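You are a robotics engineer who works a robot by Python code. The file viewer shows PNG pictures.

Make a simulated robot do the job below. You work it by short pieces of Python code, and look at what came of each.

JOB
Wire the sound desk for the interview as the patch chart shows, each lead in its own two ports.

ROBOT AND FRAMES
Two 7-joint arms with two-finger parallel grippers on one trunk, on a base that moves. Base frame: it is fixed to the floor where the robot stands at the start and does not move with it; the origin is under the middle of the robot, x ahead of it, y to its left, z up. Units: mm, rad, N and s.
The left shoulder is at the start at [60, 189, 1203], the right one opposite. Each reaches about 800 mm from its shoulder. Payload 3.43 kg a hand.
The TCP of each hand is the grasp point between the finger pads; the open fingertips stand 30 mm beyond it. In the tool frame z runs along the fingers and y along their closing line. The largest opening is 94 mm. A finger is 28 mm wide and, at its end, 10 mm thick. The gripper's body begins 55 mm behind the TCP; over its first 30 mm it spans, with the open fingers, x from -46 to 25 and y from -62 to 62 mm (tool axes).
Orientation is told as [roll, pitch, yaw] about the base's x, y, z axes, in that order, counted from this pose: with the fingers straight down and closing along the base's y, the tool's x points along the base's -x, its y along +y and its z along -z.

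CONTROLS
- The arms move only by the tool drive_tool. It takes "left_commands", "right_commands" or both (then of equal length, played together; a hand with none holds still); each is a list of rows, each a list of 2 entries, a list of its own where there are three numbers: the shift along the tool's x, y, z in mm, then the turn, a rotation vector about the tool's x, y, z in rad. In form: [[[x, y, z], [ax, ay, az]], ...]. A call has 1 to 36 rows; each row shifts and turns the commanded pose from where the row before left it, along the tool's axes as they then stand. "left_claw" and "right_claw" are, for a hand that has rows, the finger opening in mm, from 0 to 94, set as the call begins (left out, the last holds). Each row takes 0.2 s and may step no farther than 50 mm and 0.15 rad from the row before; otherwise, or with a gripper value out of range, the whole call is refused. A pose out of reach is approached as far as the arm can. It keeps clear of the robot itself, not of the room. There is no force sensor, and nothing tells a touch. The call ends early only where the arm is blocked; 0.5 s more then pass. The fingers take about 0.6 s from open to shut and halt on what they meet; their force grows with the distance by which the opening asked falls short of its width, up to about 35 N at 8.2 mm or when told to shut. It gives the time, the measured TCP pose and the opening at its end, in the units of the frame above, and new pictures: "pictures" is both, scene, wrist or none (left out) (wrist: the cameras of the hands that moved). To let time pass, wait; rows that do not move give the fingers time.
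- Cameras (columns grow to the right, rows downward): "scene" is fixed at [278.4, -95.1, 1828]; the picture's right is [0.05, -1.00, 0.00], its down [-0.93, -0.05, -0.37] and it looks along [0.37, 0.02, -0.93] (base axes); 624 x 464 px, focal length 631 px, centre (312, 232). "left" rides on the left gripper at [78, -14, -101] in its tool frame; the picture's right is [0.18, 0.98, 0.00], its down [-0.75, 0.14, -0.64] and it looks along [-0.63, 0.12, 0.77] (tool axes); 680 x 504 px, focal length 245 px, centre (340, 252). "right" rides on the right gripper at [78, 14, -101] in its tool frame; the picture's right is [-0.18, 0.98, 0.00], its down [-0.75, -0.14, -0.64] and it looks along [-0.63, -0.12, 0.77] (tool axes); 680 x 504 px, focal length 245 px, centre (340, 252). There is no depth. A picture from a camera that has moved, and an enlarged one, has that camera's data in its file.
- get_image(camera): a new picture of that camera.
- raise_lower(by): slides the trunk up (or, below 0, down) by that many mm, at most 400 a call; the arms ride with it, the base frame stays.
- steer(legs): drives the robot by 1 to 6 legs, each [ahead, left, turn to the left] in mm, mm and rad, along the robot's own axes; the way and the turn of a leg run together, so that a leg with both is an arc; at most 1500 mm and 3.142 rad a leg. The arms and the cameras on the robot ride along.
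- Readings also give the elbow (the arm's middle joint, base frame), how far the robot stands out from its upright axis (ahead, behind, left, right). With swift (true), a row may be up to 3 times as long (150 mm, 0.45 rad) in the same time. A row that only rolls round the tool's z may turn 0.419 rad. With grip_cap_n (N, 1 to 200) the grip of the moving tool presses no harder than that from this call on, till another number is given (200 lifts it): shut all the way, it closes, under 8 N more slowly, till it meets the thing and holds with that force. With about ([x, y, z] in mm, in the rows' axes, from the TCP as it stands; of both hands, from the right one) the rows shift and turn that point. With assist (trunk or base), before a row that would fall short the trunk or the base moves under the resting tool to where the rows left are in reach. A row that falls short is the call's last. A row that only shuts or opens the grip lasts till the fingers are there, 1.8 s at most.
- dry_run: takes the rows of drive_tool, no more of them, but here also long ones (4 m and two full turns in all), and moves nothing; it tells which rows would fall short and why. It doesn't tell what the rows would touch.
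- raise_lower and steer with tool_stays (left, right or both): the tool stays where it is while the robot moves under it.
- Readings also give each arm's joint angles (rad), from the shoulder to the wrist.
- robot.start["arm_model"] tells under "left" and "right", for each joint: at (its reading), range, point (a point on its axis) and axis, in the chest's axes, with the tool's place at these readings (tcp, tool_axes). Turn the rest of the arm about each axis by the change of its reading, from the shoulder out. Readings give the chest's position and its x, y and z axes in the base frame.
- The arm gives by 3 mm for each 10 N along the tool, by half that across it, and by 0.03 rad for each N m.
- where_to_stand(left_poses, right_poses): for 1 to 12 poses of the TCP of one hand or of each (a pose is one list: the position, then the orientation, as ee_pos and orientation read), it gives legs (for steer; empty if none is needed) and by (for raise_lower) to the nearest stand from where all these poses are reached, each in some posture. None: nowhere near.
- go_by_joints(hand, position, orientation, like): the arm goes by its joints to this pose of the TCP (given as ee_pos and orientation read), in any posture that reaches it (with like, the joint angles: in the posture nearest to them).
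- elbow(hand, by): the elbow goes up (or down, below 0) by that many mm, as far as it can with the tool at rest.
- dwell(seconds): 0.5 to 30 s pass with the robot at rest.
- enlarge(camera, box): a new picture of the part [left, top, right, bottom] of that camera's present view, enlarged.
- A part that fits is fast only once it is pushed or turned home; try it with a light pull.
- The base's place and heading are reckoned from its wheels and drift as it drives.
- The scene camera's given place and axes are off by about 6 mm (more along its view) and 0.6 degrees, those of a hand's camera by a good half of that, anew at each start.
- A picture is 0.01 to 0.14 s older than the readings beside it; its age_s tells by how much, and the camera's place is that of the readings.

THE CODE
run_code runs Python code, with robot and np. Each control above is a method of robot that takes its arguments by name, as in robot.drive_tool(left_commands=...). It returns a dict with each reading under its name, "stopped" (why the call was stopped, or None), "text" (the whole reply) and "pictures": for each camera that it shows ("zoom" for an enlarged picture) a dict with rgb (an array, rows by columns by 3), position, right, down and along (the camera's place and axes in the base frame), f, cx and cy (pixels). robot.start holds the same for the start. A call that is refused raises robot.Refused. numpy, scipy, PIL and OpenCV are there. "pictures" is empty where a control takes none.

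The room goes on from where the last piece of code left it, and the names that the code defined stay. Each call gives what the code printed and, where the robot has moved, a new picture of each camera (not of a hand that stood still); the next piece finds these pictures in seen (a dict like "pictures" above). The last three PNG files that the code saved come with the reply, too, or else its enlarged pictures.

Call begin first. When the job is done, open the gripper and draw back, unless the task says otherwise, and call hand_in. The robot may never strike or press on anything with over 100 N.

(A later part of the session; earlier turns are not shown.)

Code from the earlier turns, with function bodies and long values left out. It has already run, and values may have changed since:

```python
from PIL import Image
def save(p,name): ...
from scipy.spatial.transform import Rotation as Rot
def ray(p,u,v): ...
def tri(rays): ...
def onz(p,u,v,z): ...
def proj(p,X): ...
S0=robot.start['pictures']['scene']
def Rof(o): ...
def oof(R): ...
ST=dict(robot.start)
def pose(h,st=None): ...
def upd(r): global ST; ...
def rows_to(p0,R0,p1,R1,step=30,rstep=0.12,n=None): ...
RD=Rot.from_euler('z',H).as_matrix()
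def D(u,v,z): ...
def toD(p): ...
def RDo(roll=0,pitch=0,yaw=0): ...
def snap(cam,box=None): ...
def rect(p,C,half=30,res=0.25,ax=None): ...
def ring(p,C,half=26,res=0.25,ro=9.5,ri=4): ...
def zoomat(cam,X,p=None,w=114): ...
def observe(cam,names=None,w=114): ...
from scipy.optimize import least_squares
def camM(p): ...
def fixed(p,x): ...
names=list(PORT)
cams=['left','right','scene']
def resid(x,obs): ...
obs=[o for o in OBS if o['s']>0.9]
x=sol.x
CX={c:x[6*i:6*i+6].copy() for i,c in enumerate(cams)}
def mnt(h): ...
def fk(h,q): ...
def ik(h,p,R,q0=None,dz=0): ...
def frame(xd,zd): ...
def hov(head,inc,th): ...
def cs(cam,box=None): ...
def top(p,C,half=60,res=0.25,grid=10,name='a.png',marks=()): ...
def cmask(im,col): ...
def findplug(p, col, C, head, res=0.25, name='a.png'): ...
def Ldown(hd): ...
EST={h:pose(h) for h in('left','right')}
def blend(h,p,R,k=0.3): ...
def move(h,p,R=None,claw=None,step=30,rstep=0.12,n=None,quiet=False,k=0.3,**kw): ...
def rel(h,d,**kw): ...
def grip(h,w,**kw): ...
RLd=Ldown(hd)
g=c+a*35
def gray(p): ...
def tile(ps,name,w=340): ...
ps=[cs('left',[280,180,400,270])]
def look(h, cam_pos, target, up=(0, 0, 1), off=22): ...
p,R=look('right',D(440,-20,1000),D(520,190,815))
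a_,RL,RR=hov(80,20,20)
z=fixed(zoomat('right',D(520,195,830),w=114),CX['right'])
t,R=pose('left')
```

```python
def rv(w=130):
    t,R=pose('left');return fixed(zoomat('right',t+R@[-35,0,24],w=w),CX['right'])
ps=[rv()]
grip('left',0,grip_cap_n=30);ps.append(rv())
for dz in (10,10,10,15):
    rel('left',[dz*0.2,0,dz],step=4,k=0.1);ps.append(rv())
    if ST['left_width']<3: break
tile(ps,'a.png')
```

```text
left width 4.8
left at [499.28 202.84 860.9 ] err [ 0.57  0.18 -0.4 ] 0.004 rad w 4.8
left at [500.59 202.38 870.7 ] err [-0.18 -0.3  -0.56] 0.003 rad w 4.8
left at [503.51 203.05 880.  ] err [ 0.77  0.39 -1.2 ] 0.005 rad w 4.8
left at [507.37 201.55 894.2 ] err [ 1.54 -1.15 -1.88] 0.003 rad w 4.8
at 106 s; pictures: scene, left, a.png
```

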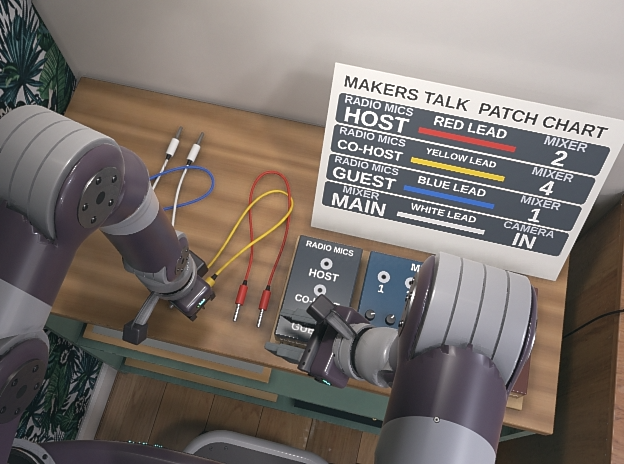

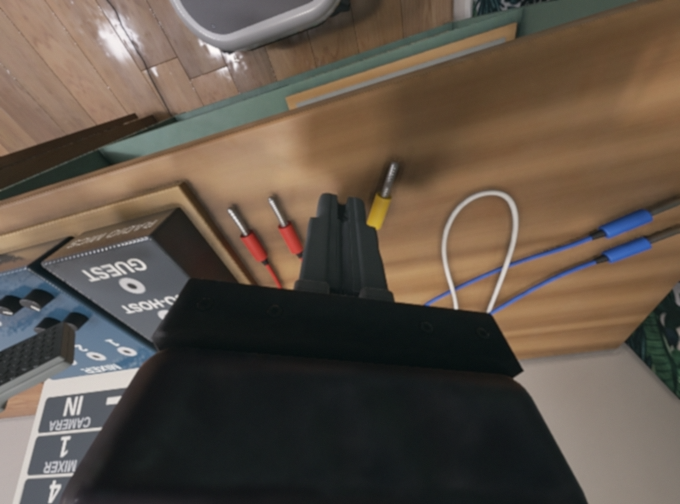

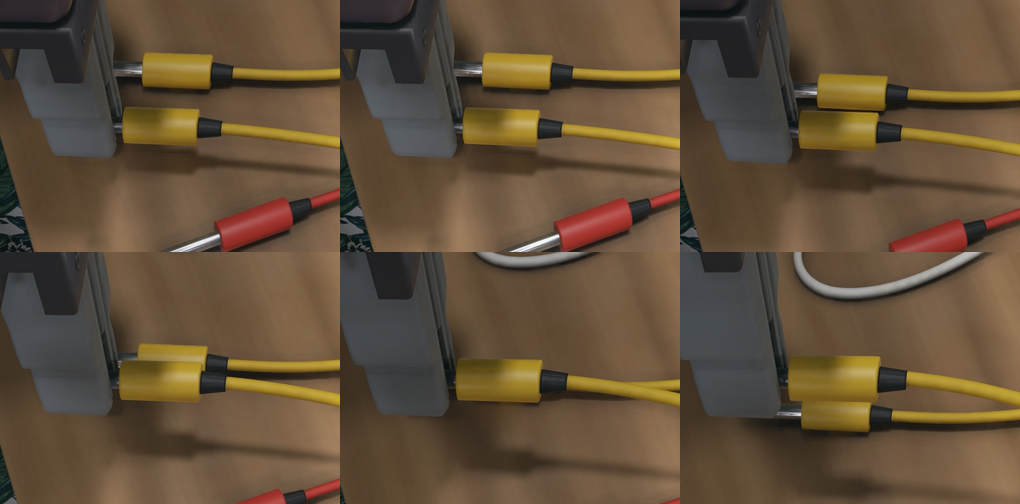

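```python
def resid2(x,obs):
    return np.r_[resid(x,obs),(x[18:].reshape(-1,3)[:,2]-856)/0.1]
sol=least_squares(resid2,x,args=(obs,),loss='soft_l1',x_scale='jac');x2=sol.x
sol=least_squares(resid2,np.r_[x[:18],(x[18:].reshape(-1,3)-[0,0,4]).ravel()],args=(obs,),x_scale='jac');x2=sol.x
print(x2[:18].reshape(3,6)*[1,1,1,1000,1000,1000])
rr=resid(x2,obs)[:-18].reshape(-1,2)*0.3
for c_ in cams: print(c_,np.sqrt((rr[[o['cam']==c_ for o in obs]]**2).mean(0)))
CX={c_:x2[6*i:6*i+6].copy() for i,c_ in enumerate(cams)}
PORT={n:x2[18+3*i:21+3*i].copy() for i,n in enumerate(names)}
for n in names: print(n,toD(PORT[n]))
ZP=808.;SS=fixed(S0,CX['scene'])
a,RL,RR=hov(100,25,20);c=D(570,185,935)
pl=c+a*35-RL[:,2]*23;pr=c-RR[:,2]*24
print(ik('right',pr,RR),ik('right',pr-RR[:,2]*60,RR))
move('left',pl,RL,step=6,rstep=0.05)
move('right',pr-RR[:,2]*60,RR,claw=44)
save(cs('right',[240,90,440,240]),'a.png')
```

```text
[[  1.03  -3.89  -3.29 -11.65   4.08   6.59]
 [  2.82   1.42   1.3   12.66   0.4   -9.24]
 [  2.21  -1.81  19.09  -2.54   0.02   1.14]]
left [0.72 1.  ]
right [0.78 0.72]
scene [0.22 0.15]
host [622.43  13.86 856.2 ]
cohost [577.43  13.71 856.12]
guest [532.2   13.82 855.99]
m1 [622.11 -79.31 856.08]
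m2 [ 622.3  -122.93  856.03]
m3 [ 622.57 -167.12  856.21]
m4 [ 622.81 -211.12  856.18]
phones [ 537.66 -162.19  856.11]
main [ 537.79 -211.77  856.22]
in [ 622.66 -286.34  856.05]
out [ 538.11 -287.36  856.11]
(array([-0.33,  0.78,  0.51,  1.44,  1.31,  0.81,  0.59]), np.float64(0.0013548888824245471)) (array([-0.22,  0.66,  0.5 ,  1.51,  1.18,  0.87,  0.64]), np.float64(0.001337125348975379))
left at [562.62 226.12 941.7 ] err [-0.18  0.31  0.65] 0.004 rad w 4.8
right at [579.49 128.35 994.4 ] err [-0.83  1.85  0.  ] 0.005 rad w 44.4
at 112 s; pictures: scene, right, left, a.png
```

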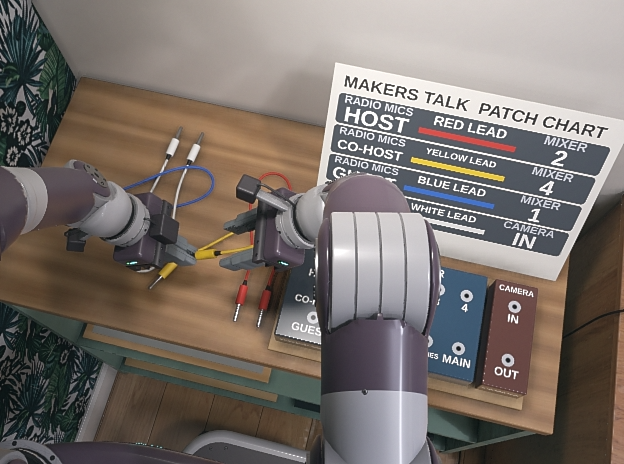

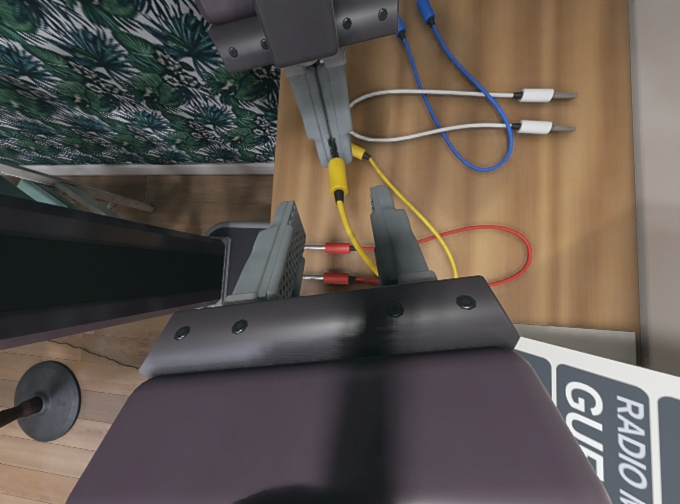

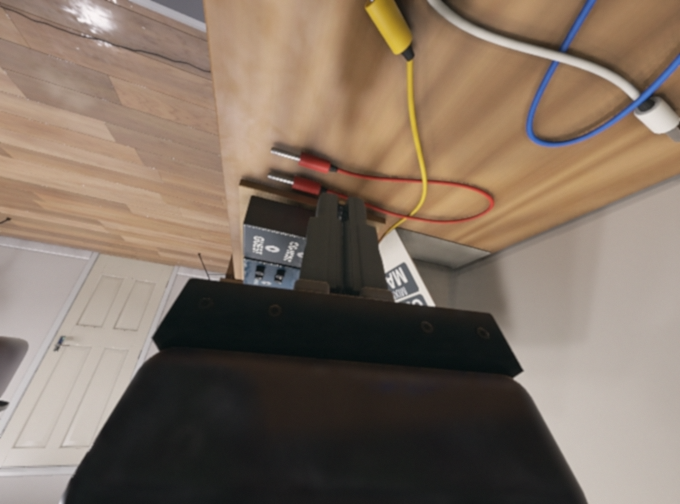

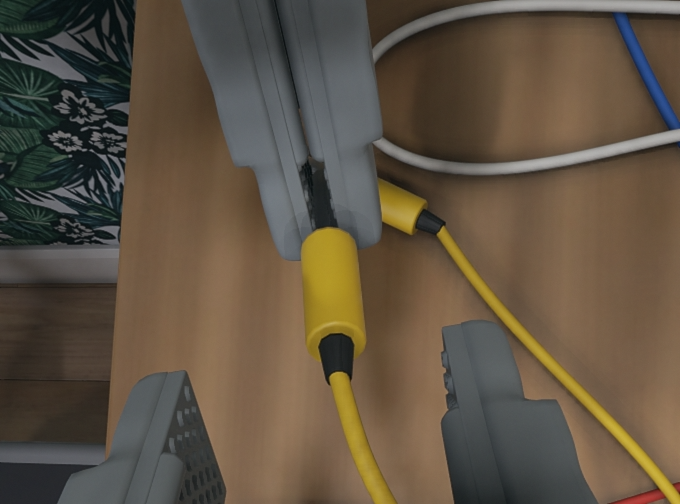

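```python
CXo={c_:x[6*i:6*i+6].copy() for i,c_ in enumerate(cams)};CXn=CX
MNT={'left':np.array([78,-14.5,-101.]),'right':np.array([78,14.5,-101.])}
AX={'right':np.array([[-0.184,0.983,0],[-0.754,-0.141,-0.642],[-0.631,-0.118,0.767]]),'left':np.array([[0.184,0.983,0],[-0.754,0.141,-0.642],[-0.631,0.118,0.767]])}
def intool(p,h,cx=None):
    # the camera of picture p expressed in the hand's tool frame
    q=dict(p);q['position']=MNT[h].copy();q['right'],q['down'],q['along']=AX[h];return fixed(q,(cx or CX)[h])
zr=snap('right',[240,90,440,240]);w=ST['right_width']
for cx in (CXo,CXn):
    q=intool(zr,'right',cx);print(q['position'],[proj(q,[14,s*w/2,30]) for s in(-1,1)],[proj(q,[-14,s*w/2,30]) for s in(-1,)])
zs=snap('scene',[160,215,264,292]);save(zs,'b.png')
save(snap('right',[265,170,405,275]),'a.png')
q=snap('right',[265,170,405,275])
for cx in (CXo,CXn):
    qq=intool(q,'right',cx);print([proj(qq,[14,s*w/2,30]) for s in(-1,1)],[proj(qq,[-14,s*w/2,30]) for s in(-1,)])
```

```text
[  75.04   17.77 -104.97] [array([187.64, 359.72]), array([434.82, 318.31])] [array([228.77, 486.04])]
[  75.59   16.92 -100.91] [array([186.7 , 370.44]), array([439.33, 328.99])] [array([228.35, 497.87])]
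[array([146.34, 129.91]), array([499.46,  70.75])] [array([205.1 , 310.37])]
[array([144.99, 145.22]), array([505.9 ,  86.01])] [array([204.5 , 327.26])]
at 112 s; pictures: b.png, a.png
```

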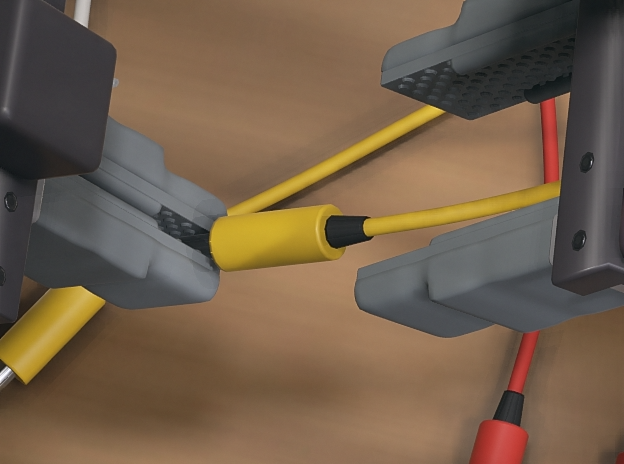

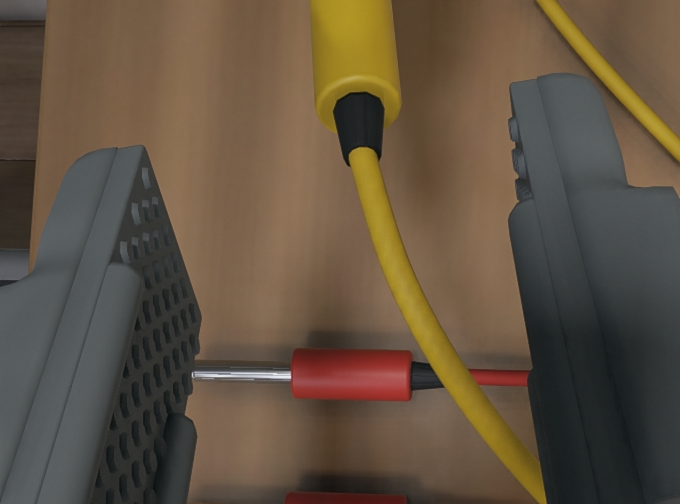

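```python
A=fixed(zr,CX['right']);B=fixed(zs,CX['scene'])
tl,Rl=pose('left');tr,Rr=pose('right')
for n,ra,rb in [('front',(329,245),(220,244)),('rear',(336,340),(334,232)),('rel',(340,378),(369,227))]:
    X,e=tri([ray(A,*ra),ray(B,*rb)]);o,d=ray(A,*ra);k=(tl-o)@Rl[:,1]/(d@Rl[:,1])
    print(n,toD(X),e,'L',Rl.T@(X-tl),'R',Rr.T@(X-tr))
```

```text
front [566.43 201.6  926.63] [1.34, 1.34] L [-16.43  -0.31  23.95] R [  4.93   0.33 100.52]
rear [571.76 172.32 940.38] [1.86, 1.86] L [-49.21  -0.24  24.06] R [-6.46  0.37 69.78]
rel [573.79 163.18 943.47] [1.35, 1.35] L [-59.     0.13  25.21] R [-10.92   0.74  60.99]
at 112 s; pictures: none, as the robot has not moved
```

```python
def trel(h,d,**kw): return move(h,EST[h][0]+EST[h][1]@np.array(d,float),**kw)
grip('right',34)
trel('right',[-0.8,0.35,62.2],step=10,k=0.2)
ps=[cs('right',[270,150,410,255]),cs('scene',[150,215,254,292])]
grip('right',0,grip_cap_n=200)
ps+=[cs('right',[270,150,410,255]),cs('scene',[150,215,254,292])]
tile(ps,'a.png',w=450)
```

```text
right width 34.4
right at [573.66 170.82 949.5 ] err [ 0.87  0.99 -0.32] 0.004 rad w 34.4
right width 12.7
at 116 s; pictures: scene, right, a.png
```

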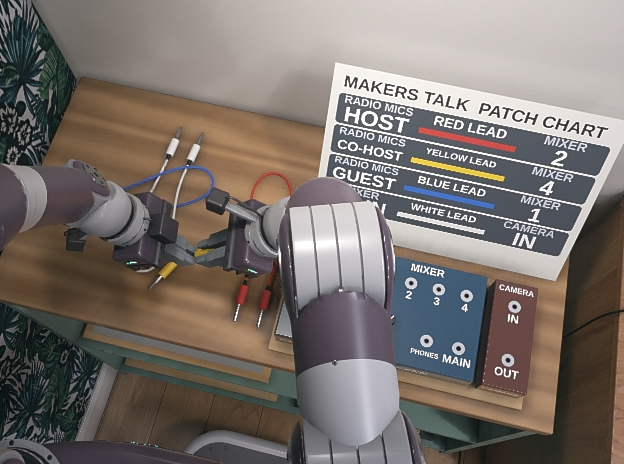

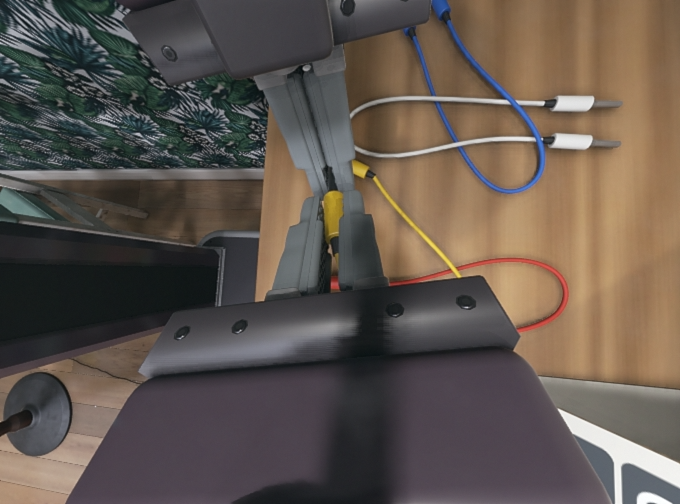

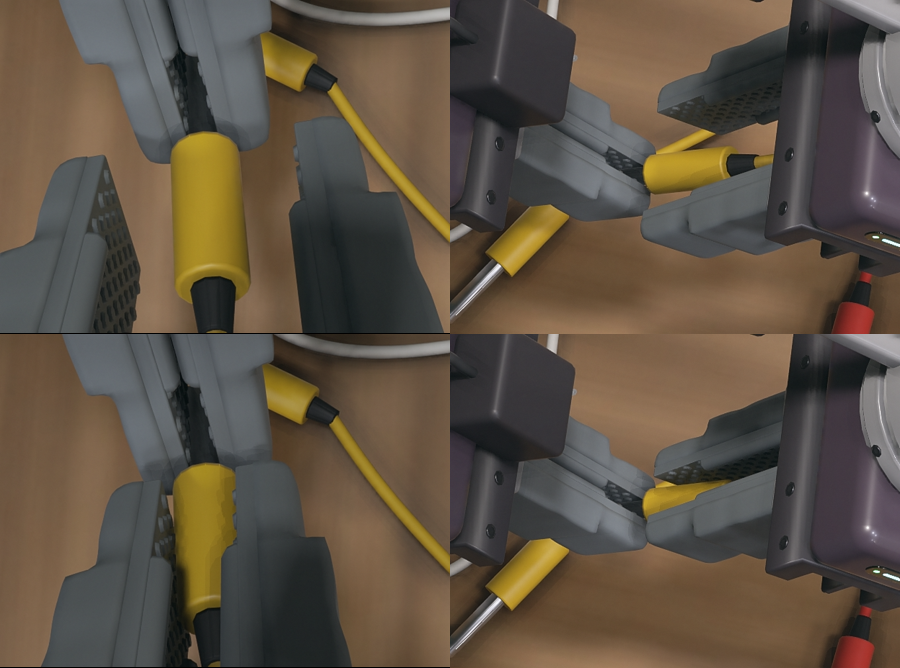

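```python
grip('left',30,grip_cap_n=200)
trel('left',[25,0,-40],step=15,quiet=True)
def Rins(yaw=0,th=20):
    y=np.radians(yaw);t=np.radians(th);f=D(np.cos(y),np.sin(y),0);d=np.array([0,0,-1.])
    return frame(-f*np.cos(t)+d*np.sin(t),f*np.sin(t)+d*np.cos(t))
def post(u=600,v=260,z=1000,inc=40,head=90):
    _,R,_=hov(head,inc,20);return D(u,v,z)-R@MNT['left'],R
TIP=np.array([15.7,0,66.2])
p,R=post(600,380,1000);move('left',p,R,claw=94)
R=Rins(45);move('right',D(610,40,920)-R@TIP,R,step=12,rstep=0.07)
save(fixed(zoomat('left',D(640,50,900),w=260),CX['left']),'a.png')
```

```text
left width 29.8
left at [613.79 255.52 973.  ] err [-0.71  0.19  0.23] 0.005 rad w 93.7
right at [604.4   33.24 987.8 ] err [-0.02 -1.18  0.22] 0.008 rad w 12.7
at 127 s; pictures: scene, right, left, a.png
```

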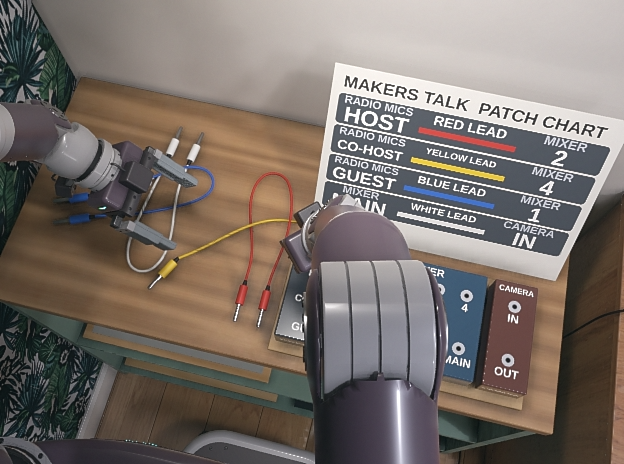

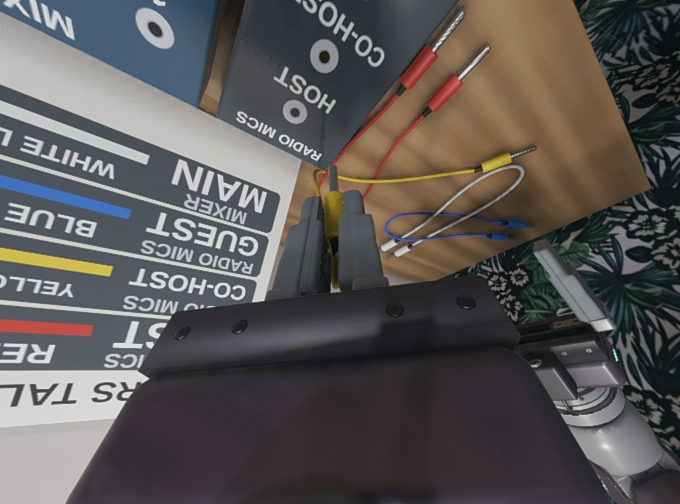

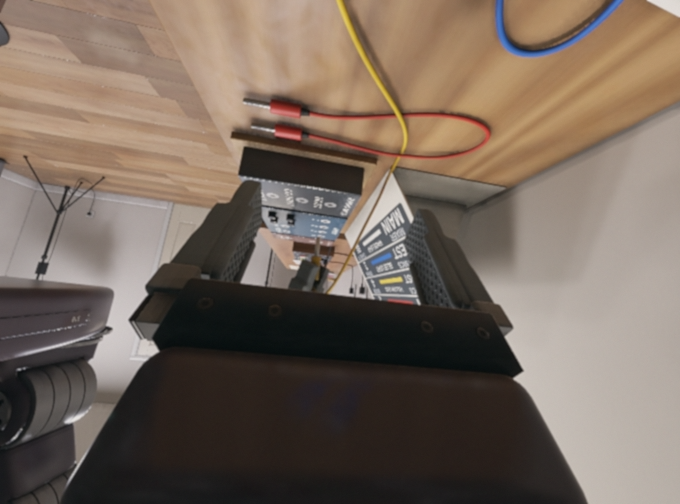

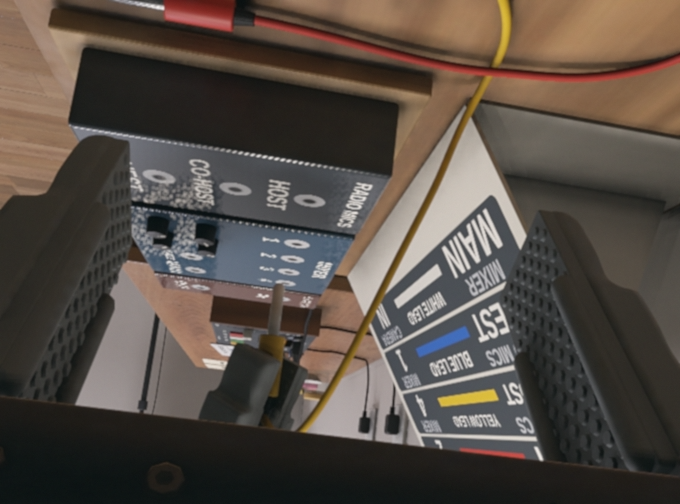

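```python
R=Rins(0);P=PORT['m4']
move('right',P+[0,0,50]-R@TIP,R,step=12,rstep=0.07)
move('right',P+[0,0,15]-R@TIP,R,step=10)
p,Rp=post(620,230,990);move('left',p,Rp)
def views(P,wr=114,wl=114):
    A=fixed(zoomat('right',P+[0,0,12],w=wr),CX['right']);B=fixed(zoomat('left',P+[0,0,12],w=wl),CX['left']);return A,B
A,B=views(P);save(A,'a.png');save(B,'b.png');print(proj(A,P),proj(B,P))
```

```text
right at [ 615.02 -211.55  974.8 ] err [ 0.1  -0.44  1.05] 0.006 rad w 12.7
right at [ 614.78 -211.91  938.6 ] err [-0.14 -0.79 -0.15] 0.003 rad w 12.7
left at [635.68 104.64 961.2 ] err [ 1.18 -0.69 -1.57] 0.006 rad w 93.7
[317.65 189.06] [333.46 213.94]
at 136 s; pictures: scene, right, left, a.png, b.png
```

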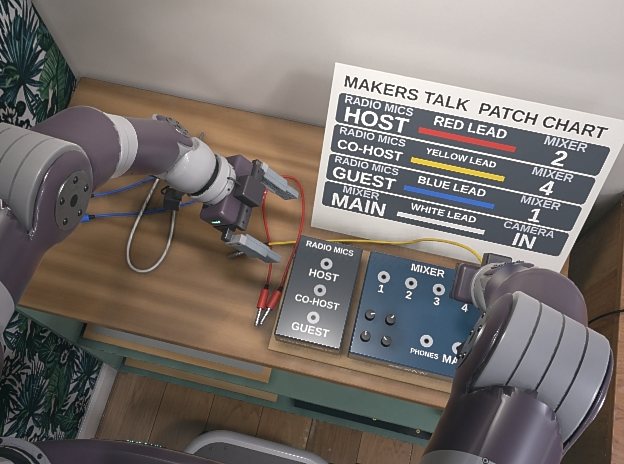

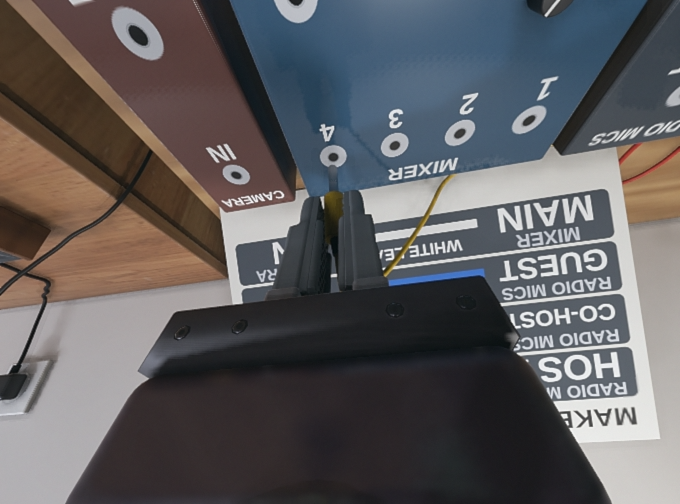

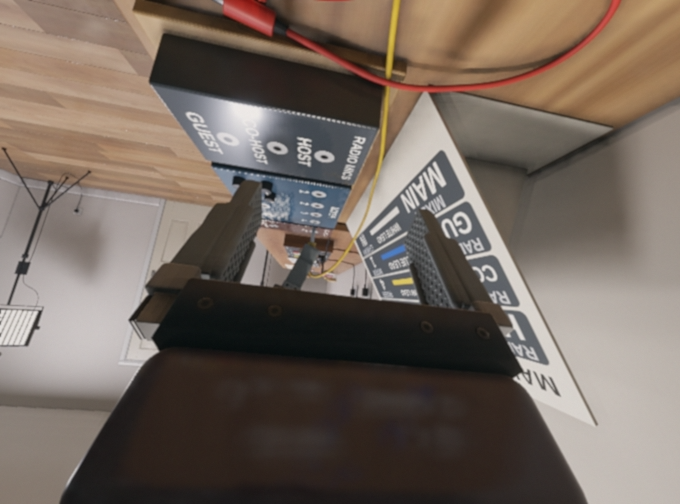

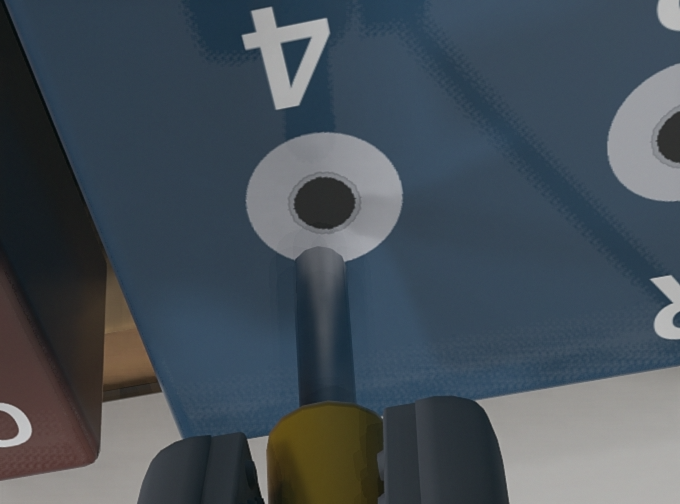

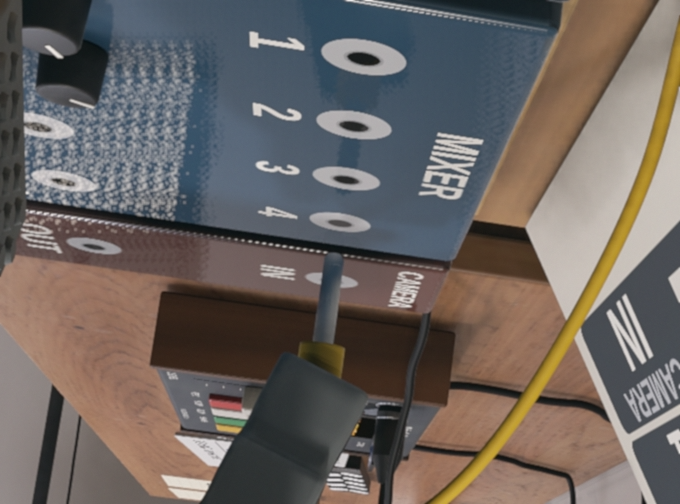

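```python
def anchor(p,P,uv):
    o,d=ray(p,*uv);q=dict(p);q['position']=P-d*np.linalg.norm(P-o);return q
def pinfit(P,A,pa,ta,ra,B,pb,tb,rb):
    A2,B2=anchor(A,P,pa),anchor(B,P,pb)
    T,e=tri([ray(A2,*ta),ray(B2,*tb)])
    na=np.cross(ray(A2,*ta)[1],ray(A2,*ra)[1]);nb=np.cross(ray(B2,*tb)[1],ray(B2,*rb)[1]);ax=np.cross(na,nb);ax/=np.linalg.norm(ax);ax*=-np.sign(ax[2])
    print('tip ball rel port',toD(T-P),e,'axis',toD(ax)*100)
    return T-P,ax
d,ax=pinfit(P,A,(325,202),(320,271),(327,400),B,(340,222),(332.5,263),(323,340))
t,R=EST['right'];print(R.T@(P+d-t),R.T@ax)
```

```text
tip ball rel port [-0.69 -1.05 13.08] [0.06, 0.06] axis [ -0.77   0.67 -99.99]
[16.95 -0.88 67.74] [0.35 0.01 0.94]
at 136 s; pictures: none, as the robot has not moved
```

```python
rel('right',[0.7,1.05,-8],step=4,k=0)
A,B=views(P);tile([A,B],'a.png',w=680)
```

```text
right at [ 615.28 -210.79  930.7 ] err [-0.3  -0.49 -0.01] 0.002 rad w 12.7
at 137 s; pictures: scene, right, a.png
```

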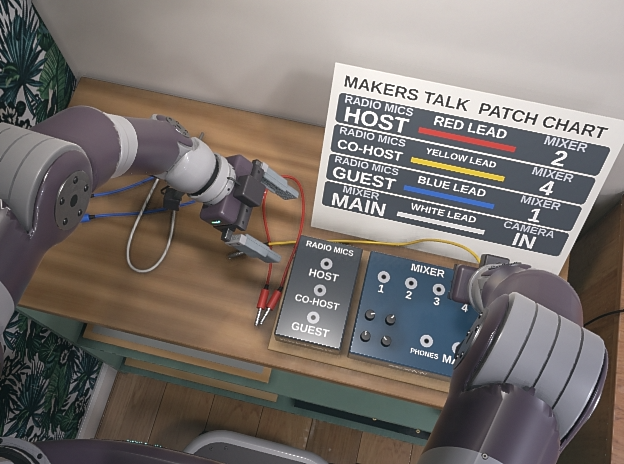

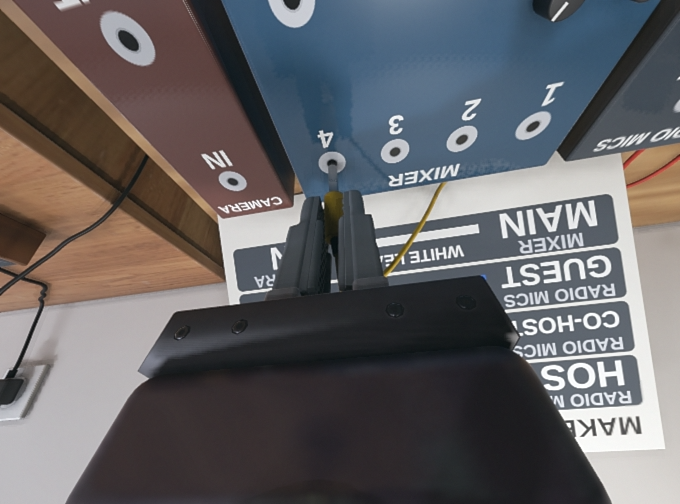

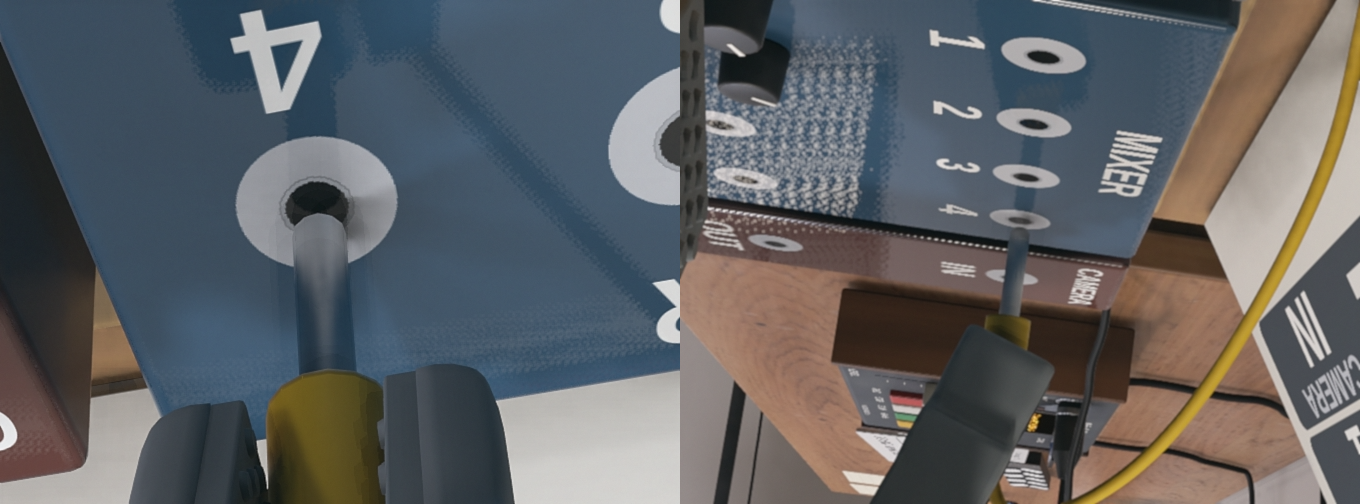

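```python
ps=[]
for dz in (10,14,7):
    rel('right',[0,0,-dz],step=3,k=0);ps+=list(views(P))
tile([ps[0],ps[2],ps[4],ps[1],ps[3],ps[5]],'a.png',w=420)
```

```text
right at [ 614.71 -211.51  920.8 ] err [-0.87 -1.21  0.09] 0.000 rad w 12.7
right at [ 615.75 -210.6   909.7 ] err [ 0.18 -0.29  2.99] 0.001 rad w 12.7
right at [ 615.29 -211.91  903.9 ] err [-0.29 -1.6   4.19] 0.001 rad w 12.7
at 140 s; pictures: scene, right, a.png
```

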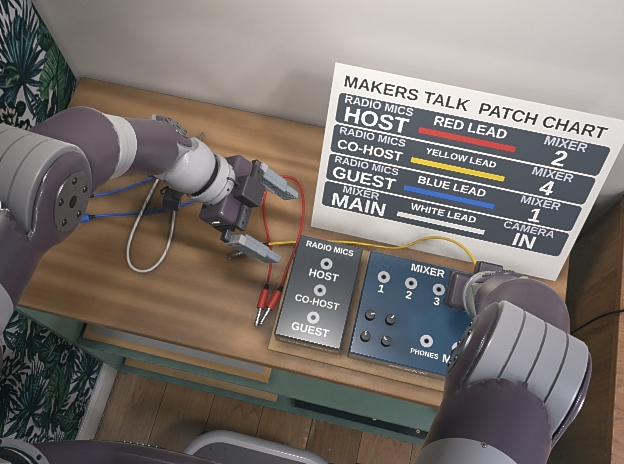

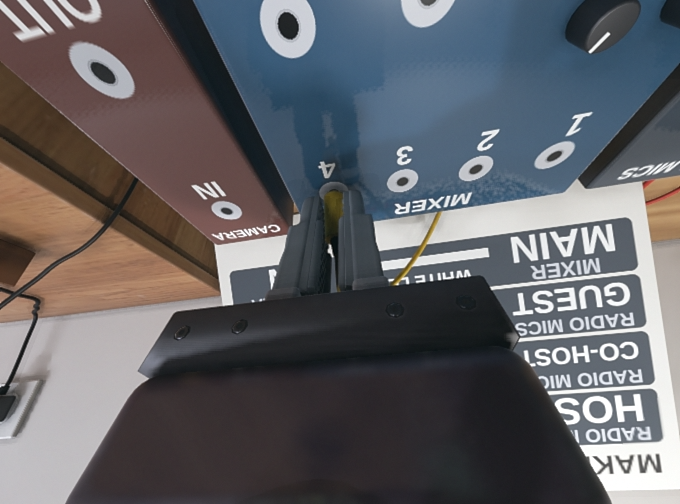

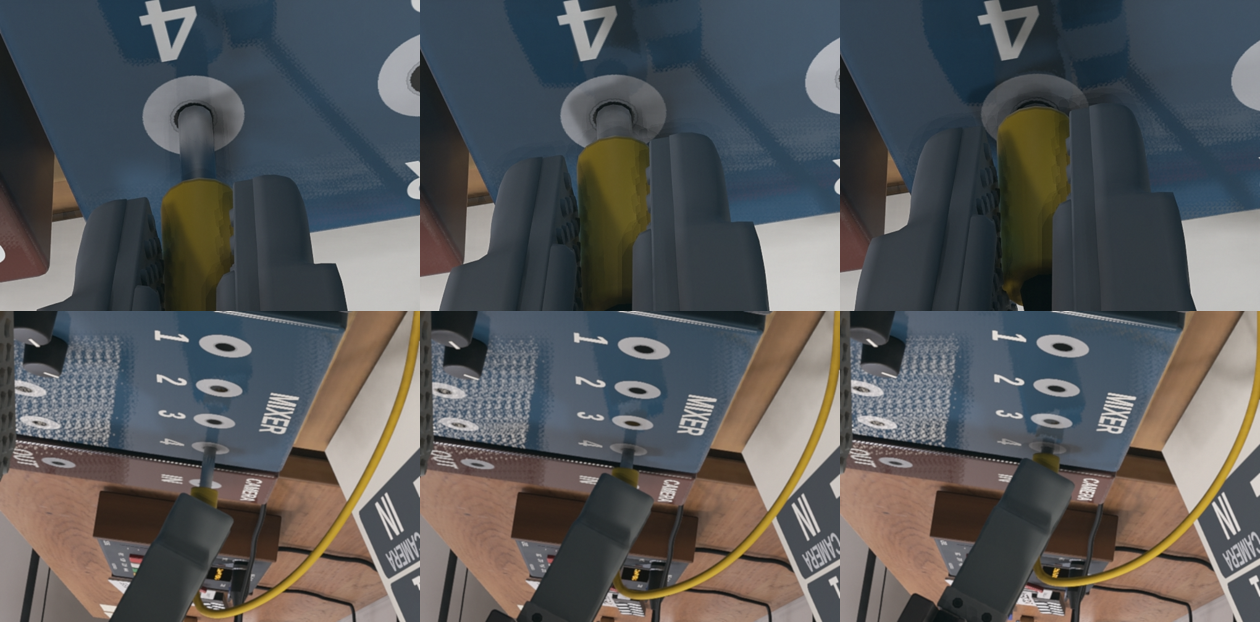

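```python
def blend(h,p,R,k=0.3):
    pm,Rm=pose(h)
    if k>0 and (np.linalg.norm(pm-p)>5 or np.linalg.norm(Rot.from_matrix(R.T@Rm).as_rotvec())>0.03): k=1
    EST[h]=(p+k*(pm-p),R@Rot.from_rotvec(k*Rot.from_matrix(R.T@Rm).as_rotvec()).as_matrix())
ps=[]
for dz in (3,2.5,2.5):
    rel('right',[0,0,-dz],step=1.5,k=0);ps+=list(views(P,70,50))
tile([ps[0],ps[2],ps[4],ps[1],ps[3],ps[5]],'a.png',w=420)
```

```text
right at [ 615.17 -210.71  900.8 ] err [-0.41 -0.41  4.09] 0.003 rad w 12.7
right at [ 614.66 -210.71  898.6 ] err [-0.92 -0.4   4.39] 0.003 rad w 12.7
right at [ 614.66 -210.71  898.6 ] err [-0.92 -0.4   6.89] 0.003 rad w 12.7
at 142 s; pictures: scene, right, a.png
```

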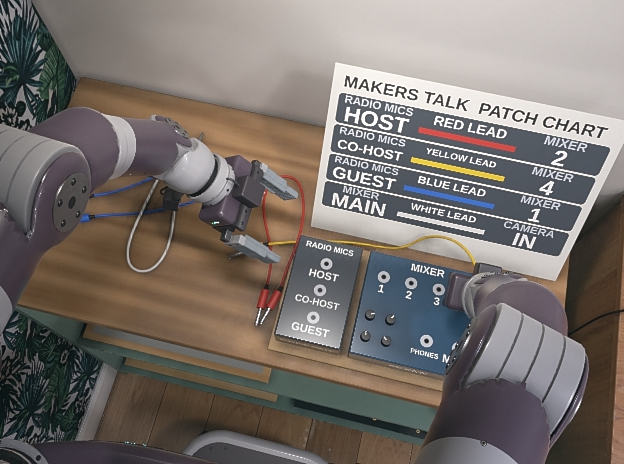

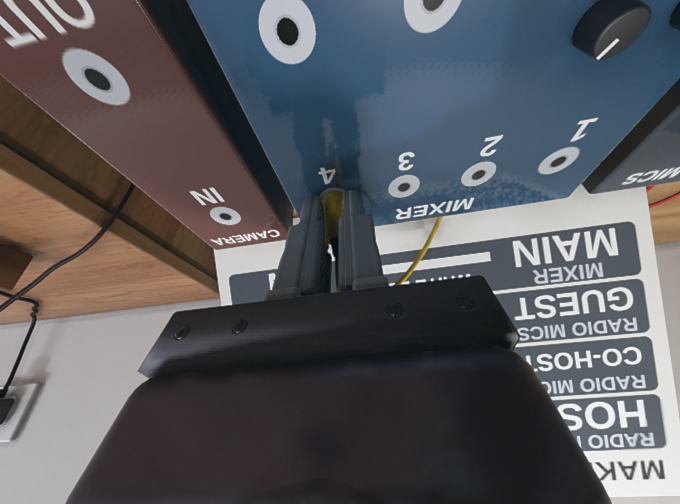

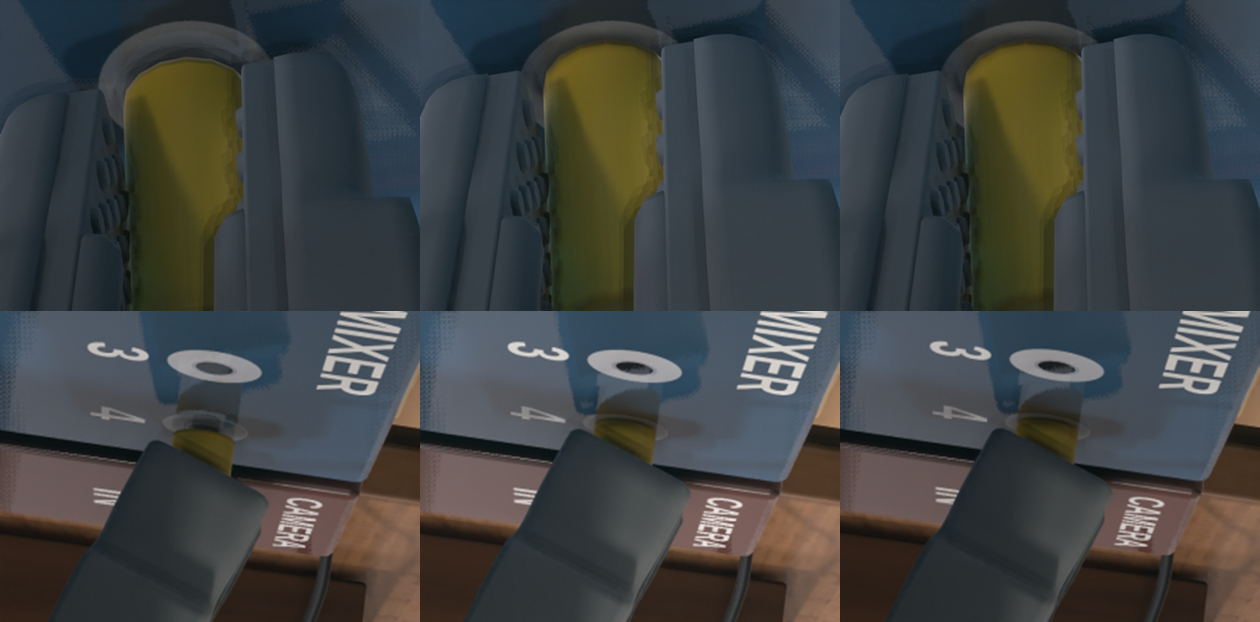

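```python
rel('right',[0,0,6.9],step=3,k=0);ps=list(views(P,70,50))
rel('right',[0,0,1.3],step=1.5,k=0);ps+=list(views(P,70,50))
rel('right',[0,0,-7],step=2.5,k=0)
rel('right',[0,0,5.2],step=3,k=0)
grip('right',26)
trel('right',[8,0,-35],step=8,k=0.5);ps+=list(views(P,70,50))
tile([ps[0],ps[2],ps[4],ps[1],ps[3],ps[5]],'a.png',w=420)
```

```text
right at [ 614.85 -210.67  898.7 ] err [-0.73 -0.37  0.09] 0.002 rad w 12.7
right at [ 614.97 -210.75  898.7 ] err [-0.61 -0.45 -1.21] 0.004 rad w 12.7
right at [ 614.75 -210.69  898.6 ] err [-0.83 -0.38  5.69] 0.004 rad w 12.7
right at [ 614.97 -210.75  898.7 ] err [-0.61 -0.45  0.59] 0.002 rad w 12.7
right width 26.4
right at [ 595.63 -210.29  928.9 ] err [-0.46  0.04  0.64] 0.004 rad w 26.4
at 147 s; pictures: scene, right, a.png
```

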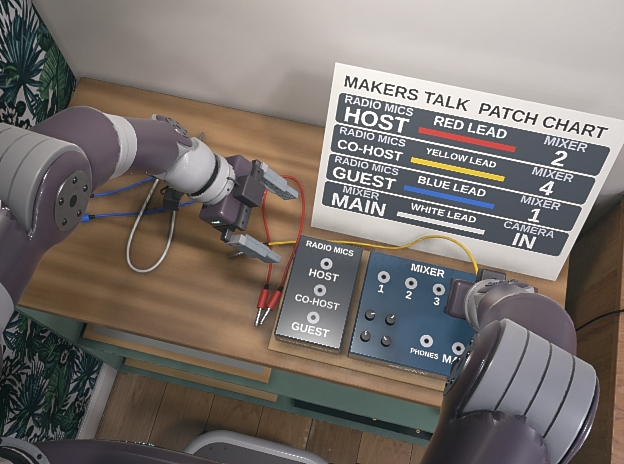

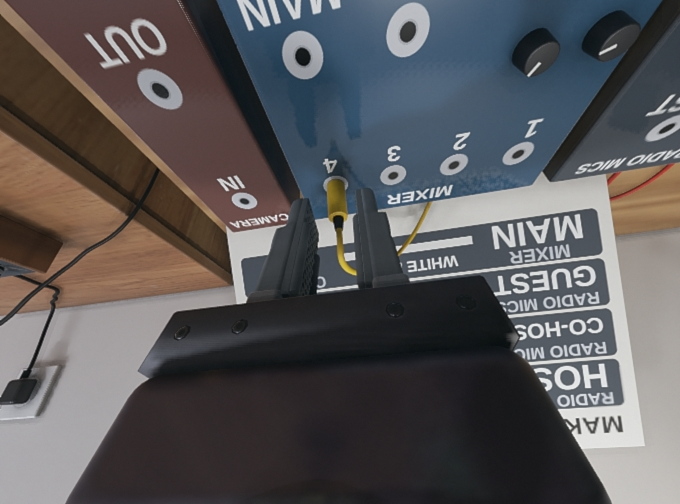

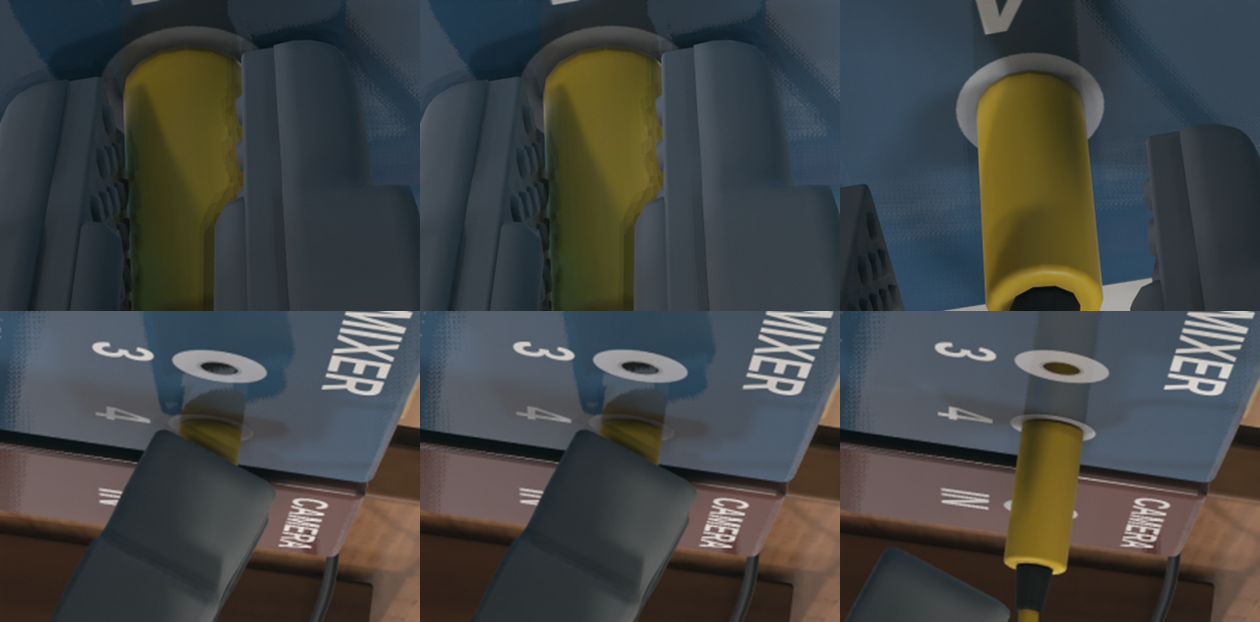

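```python
rel('right',[-50,0,60],step=20,quiet=True)
move('right',D(450,-250,1030),RDo(0,0,0),claw=40,quiet=True)
move('left',D(540,260,1000),RDo(0,0,-40),quiet=True)
save(snap('scene',[200,150,500,375]),'a.png')
```

```text
left at [ 540.29  261.24 1003.2 ] err [0.29 1.24 3.2 ] 0.007 rad w 93.7
at 152 s; pictures: scene, right, left, a.png
```

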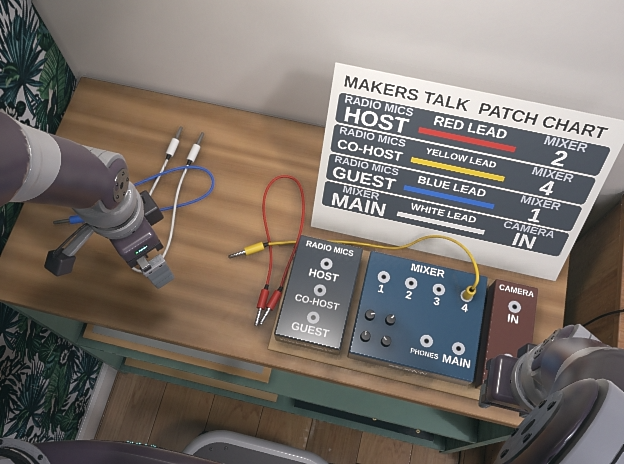

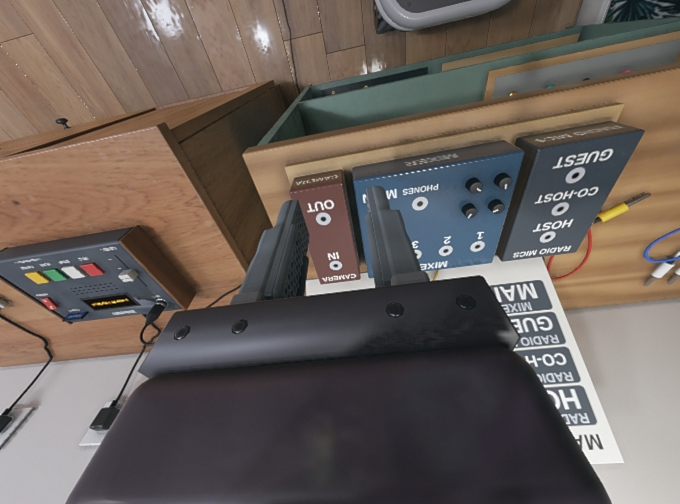

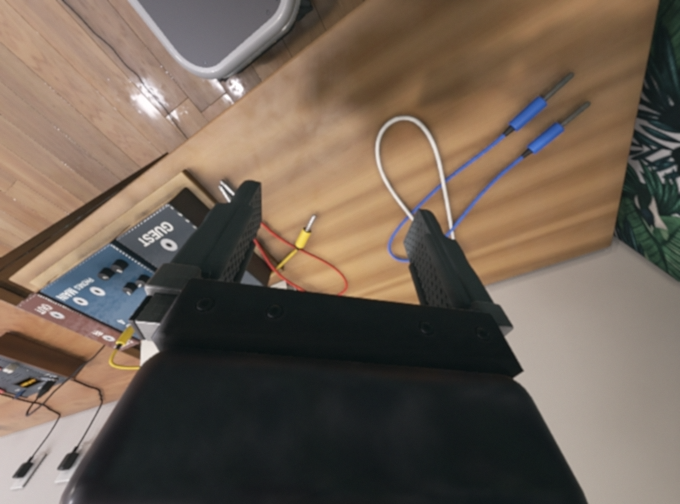

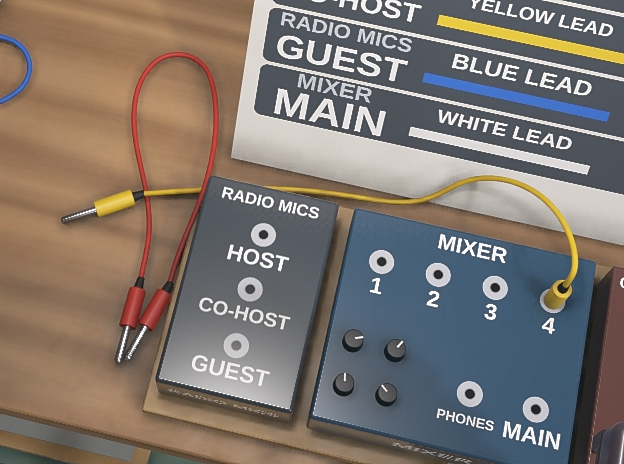

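```python
c0=onz(SS,265,300,ZP);print(toD(c0))
move('left',D(600,130,930),Ldown(178),claw=60)
z=fixed(zoomat('left',D(570,115,808),w=280),CX['left']);top(z,D(570,115,808),75,name='a.png')
z=fixed(zoomat('scene',D(570,115,808),w=104),CX['scene']);top(z,D(570,115,808),75,name='b.png')
```

```text
[553.87 100.43 808.  ]
left at [600.51 128.63 930.1 ] err [ 0.51 -1.37  0.1 ] 0.004 rad w 60.0
at 154 s; pictures: scene, left, a.png, b.png
```

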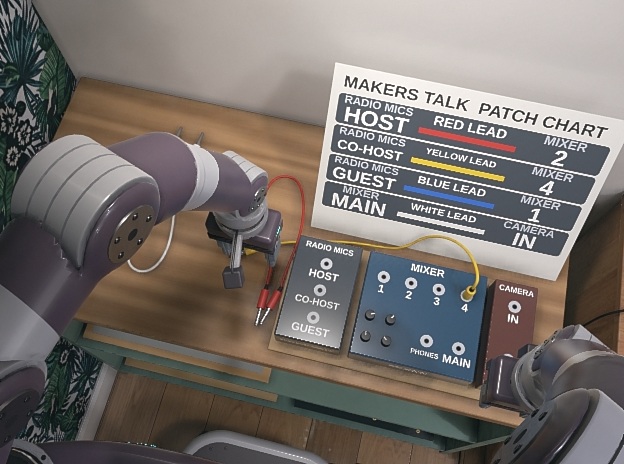

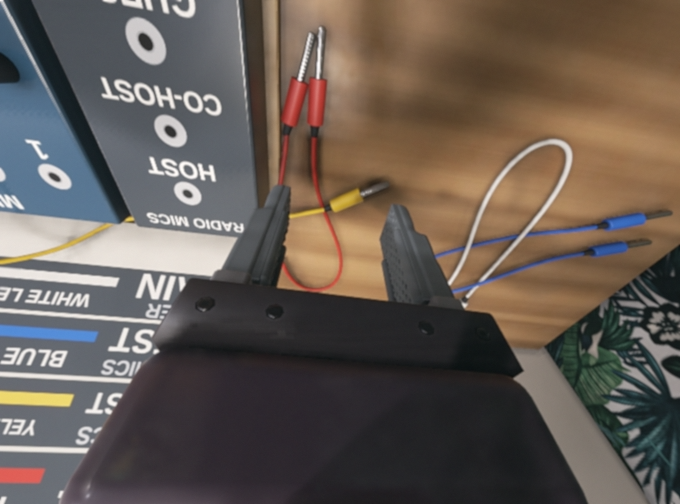

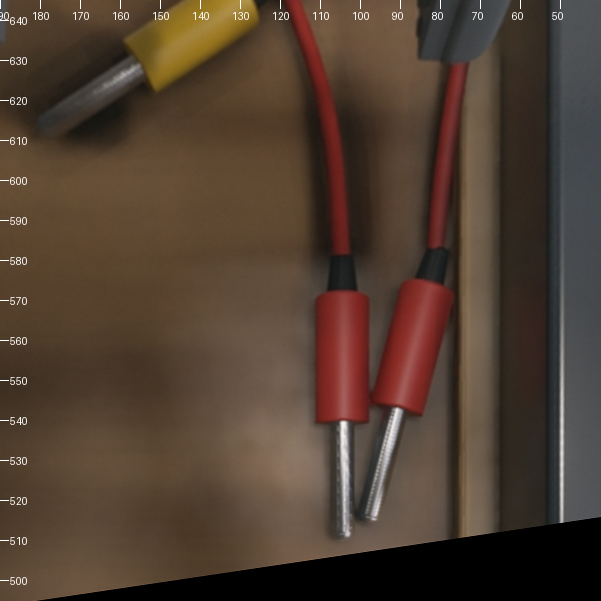

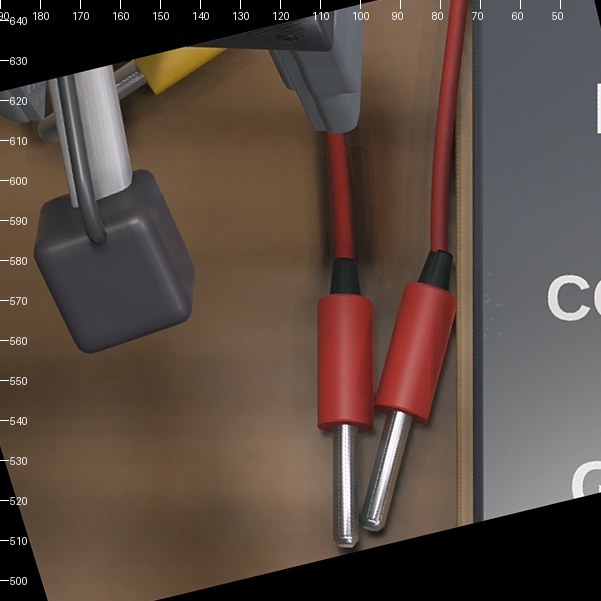

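```python
R=Ldown(180)
move('left',D(594,105.5,880),R,claw=14,k=0.4)
move('left',D(594,105.5,845),R,step=10,k=0.3)
ps=[cs('left',[280,150,400,240])]
move('left',D(594,105.5,832),R,step=5,k=0)
ps.append(cs('left',[280,150,400,240]))
tile(ps,'a.png',w=450)
```

```text
left at [593.16 104.4  878.7 ] err [-0.84 -1.1  -1.3 ] 0.007 rad w 14.2
left at [593.69 104.3  844.9 ] err [-0.31 -1.2  -0.1 ] 0.006 rad w 14.2
left at [593.56 105.5  832.4 ] err [-0.44 -0.    0.4 ] 0.008 rad w 14.2
at 157 s; pictures: scene, left, a.png
```

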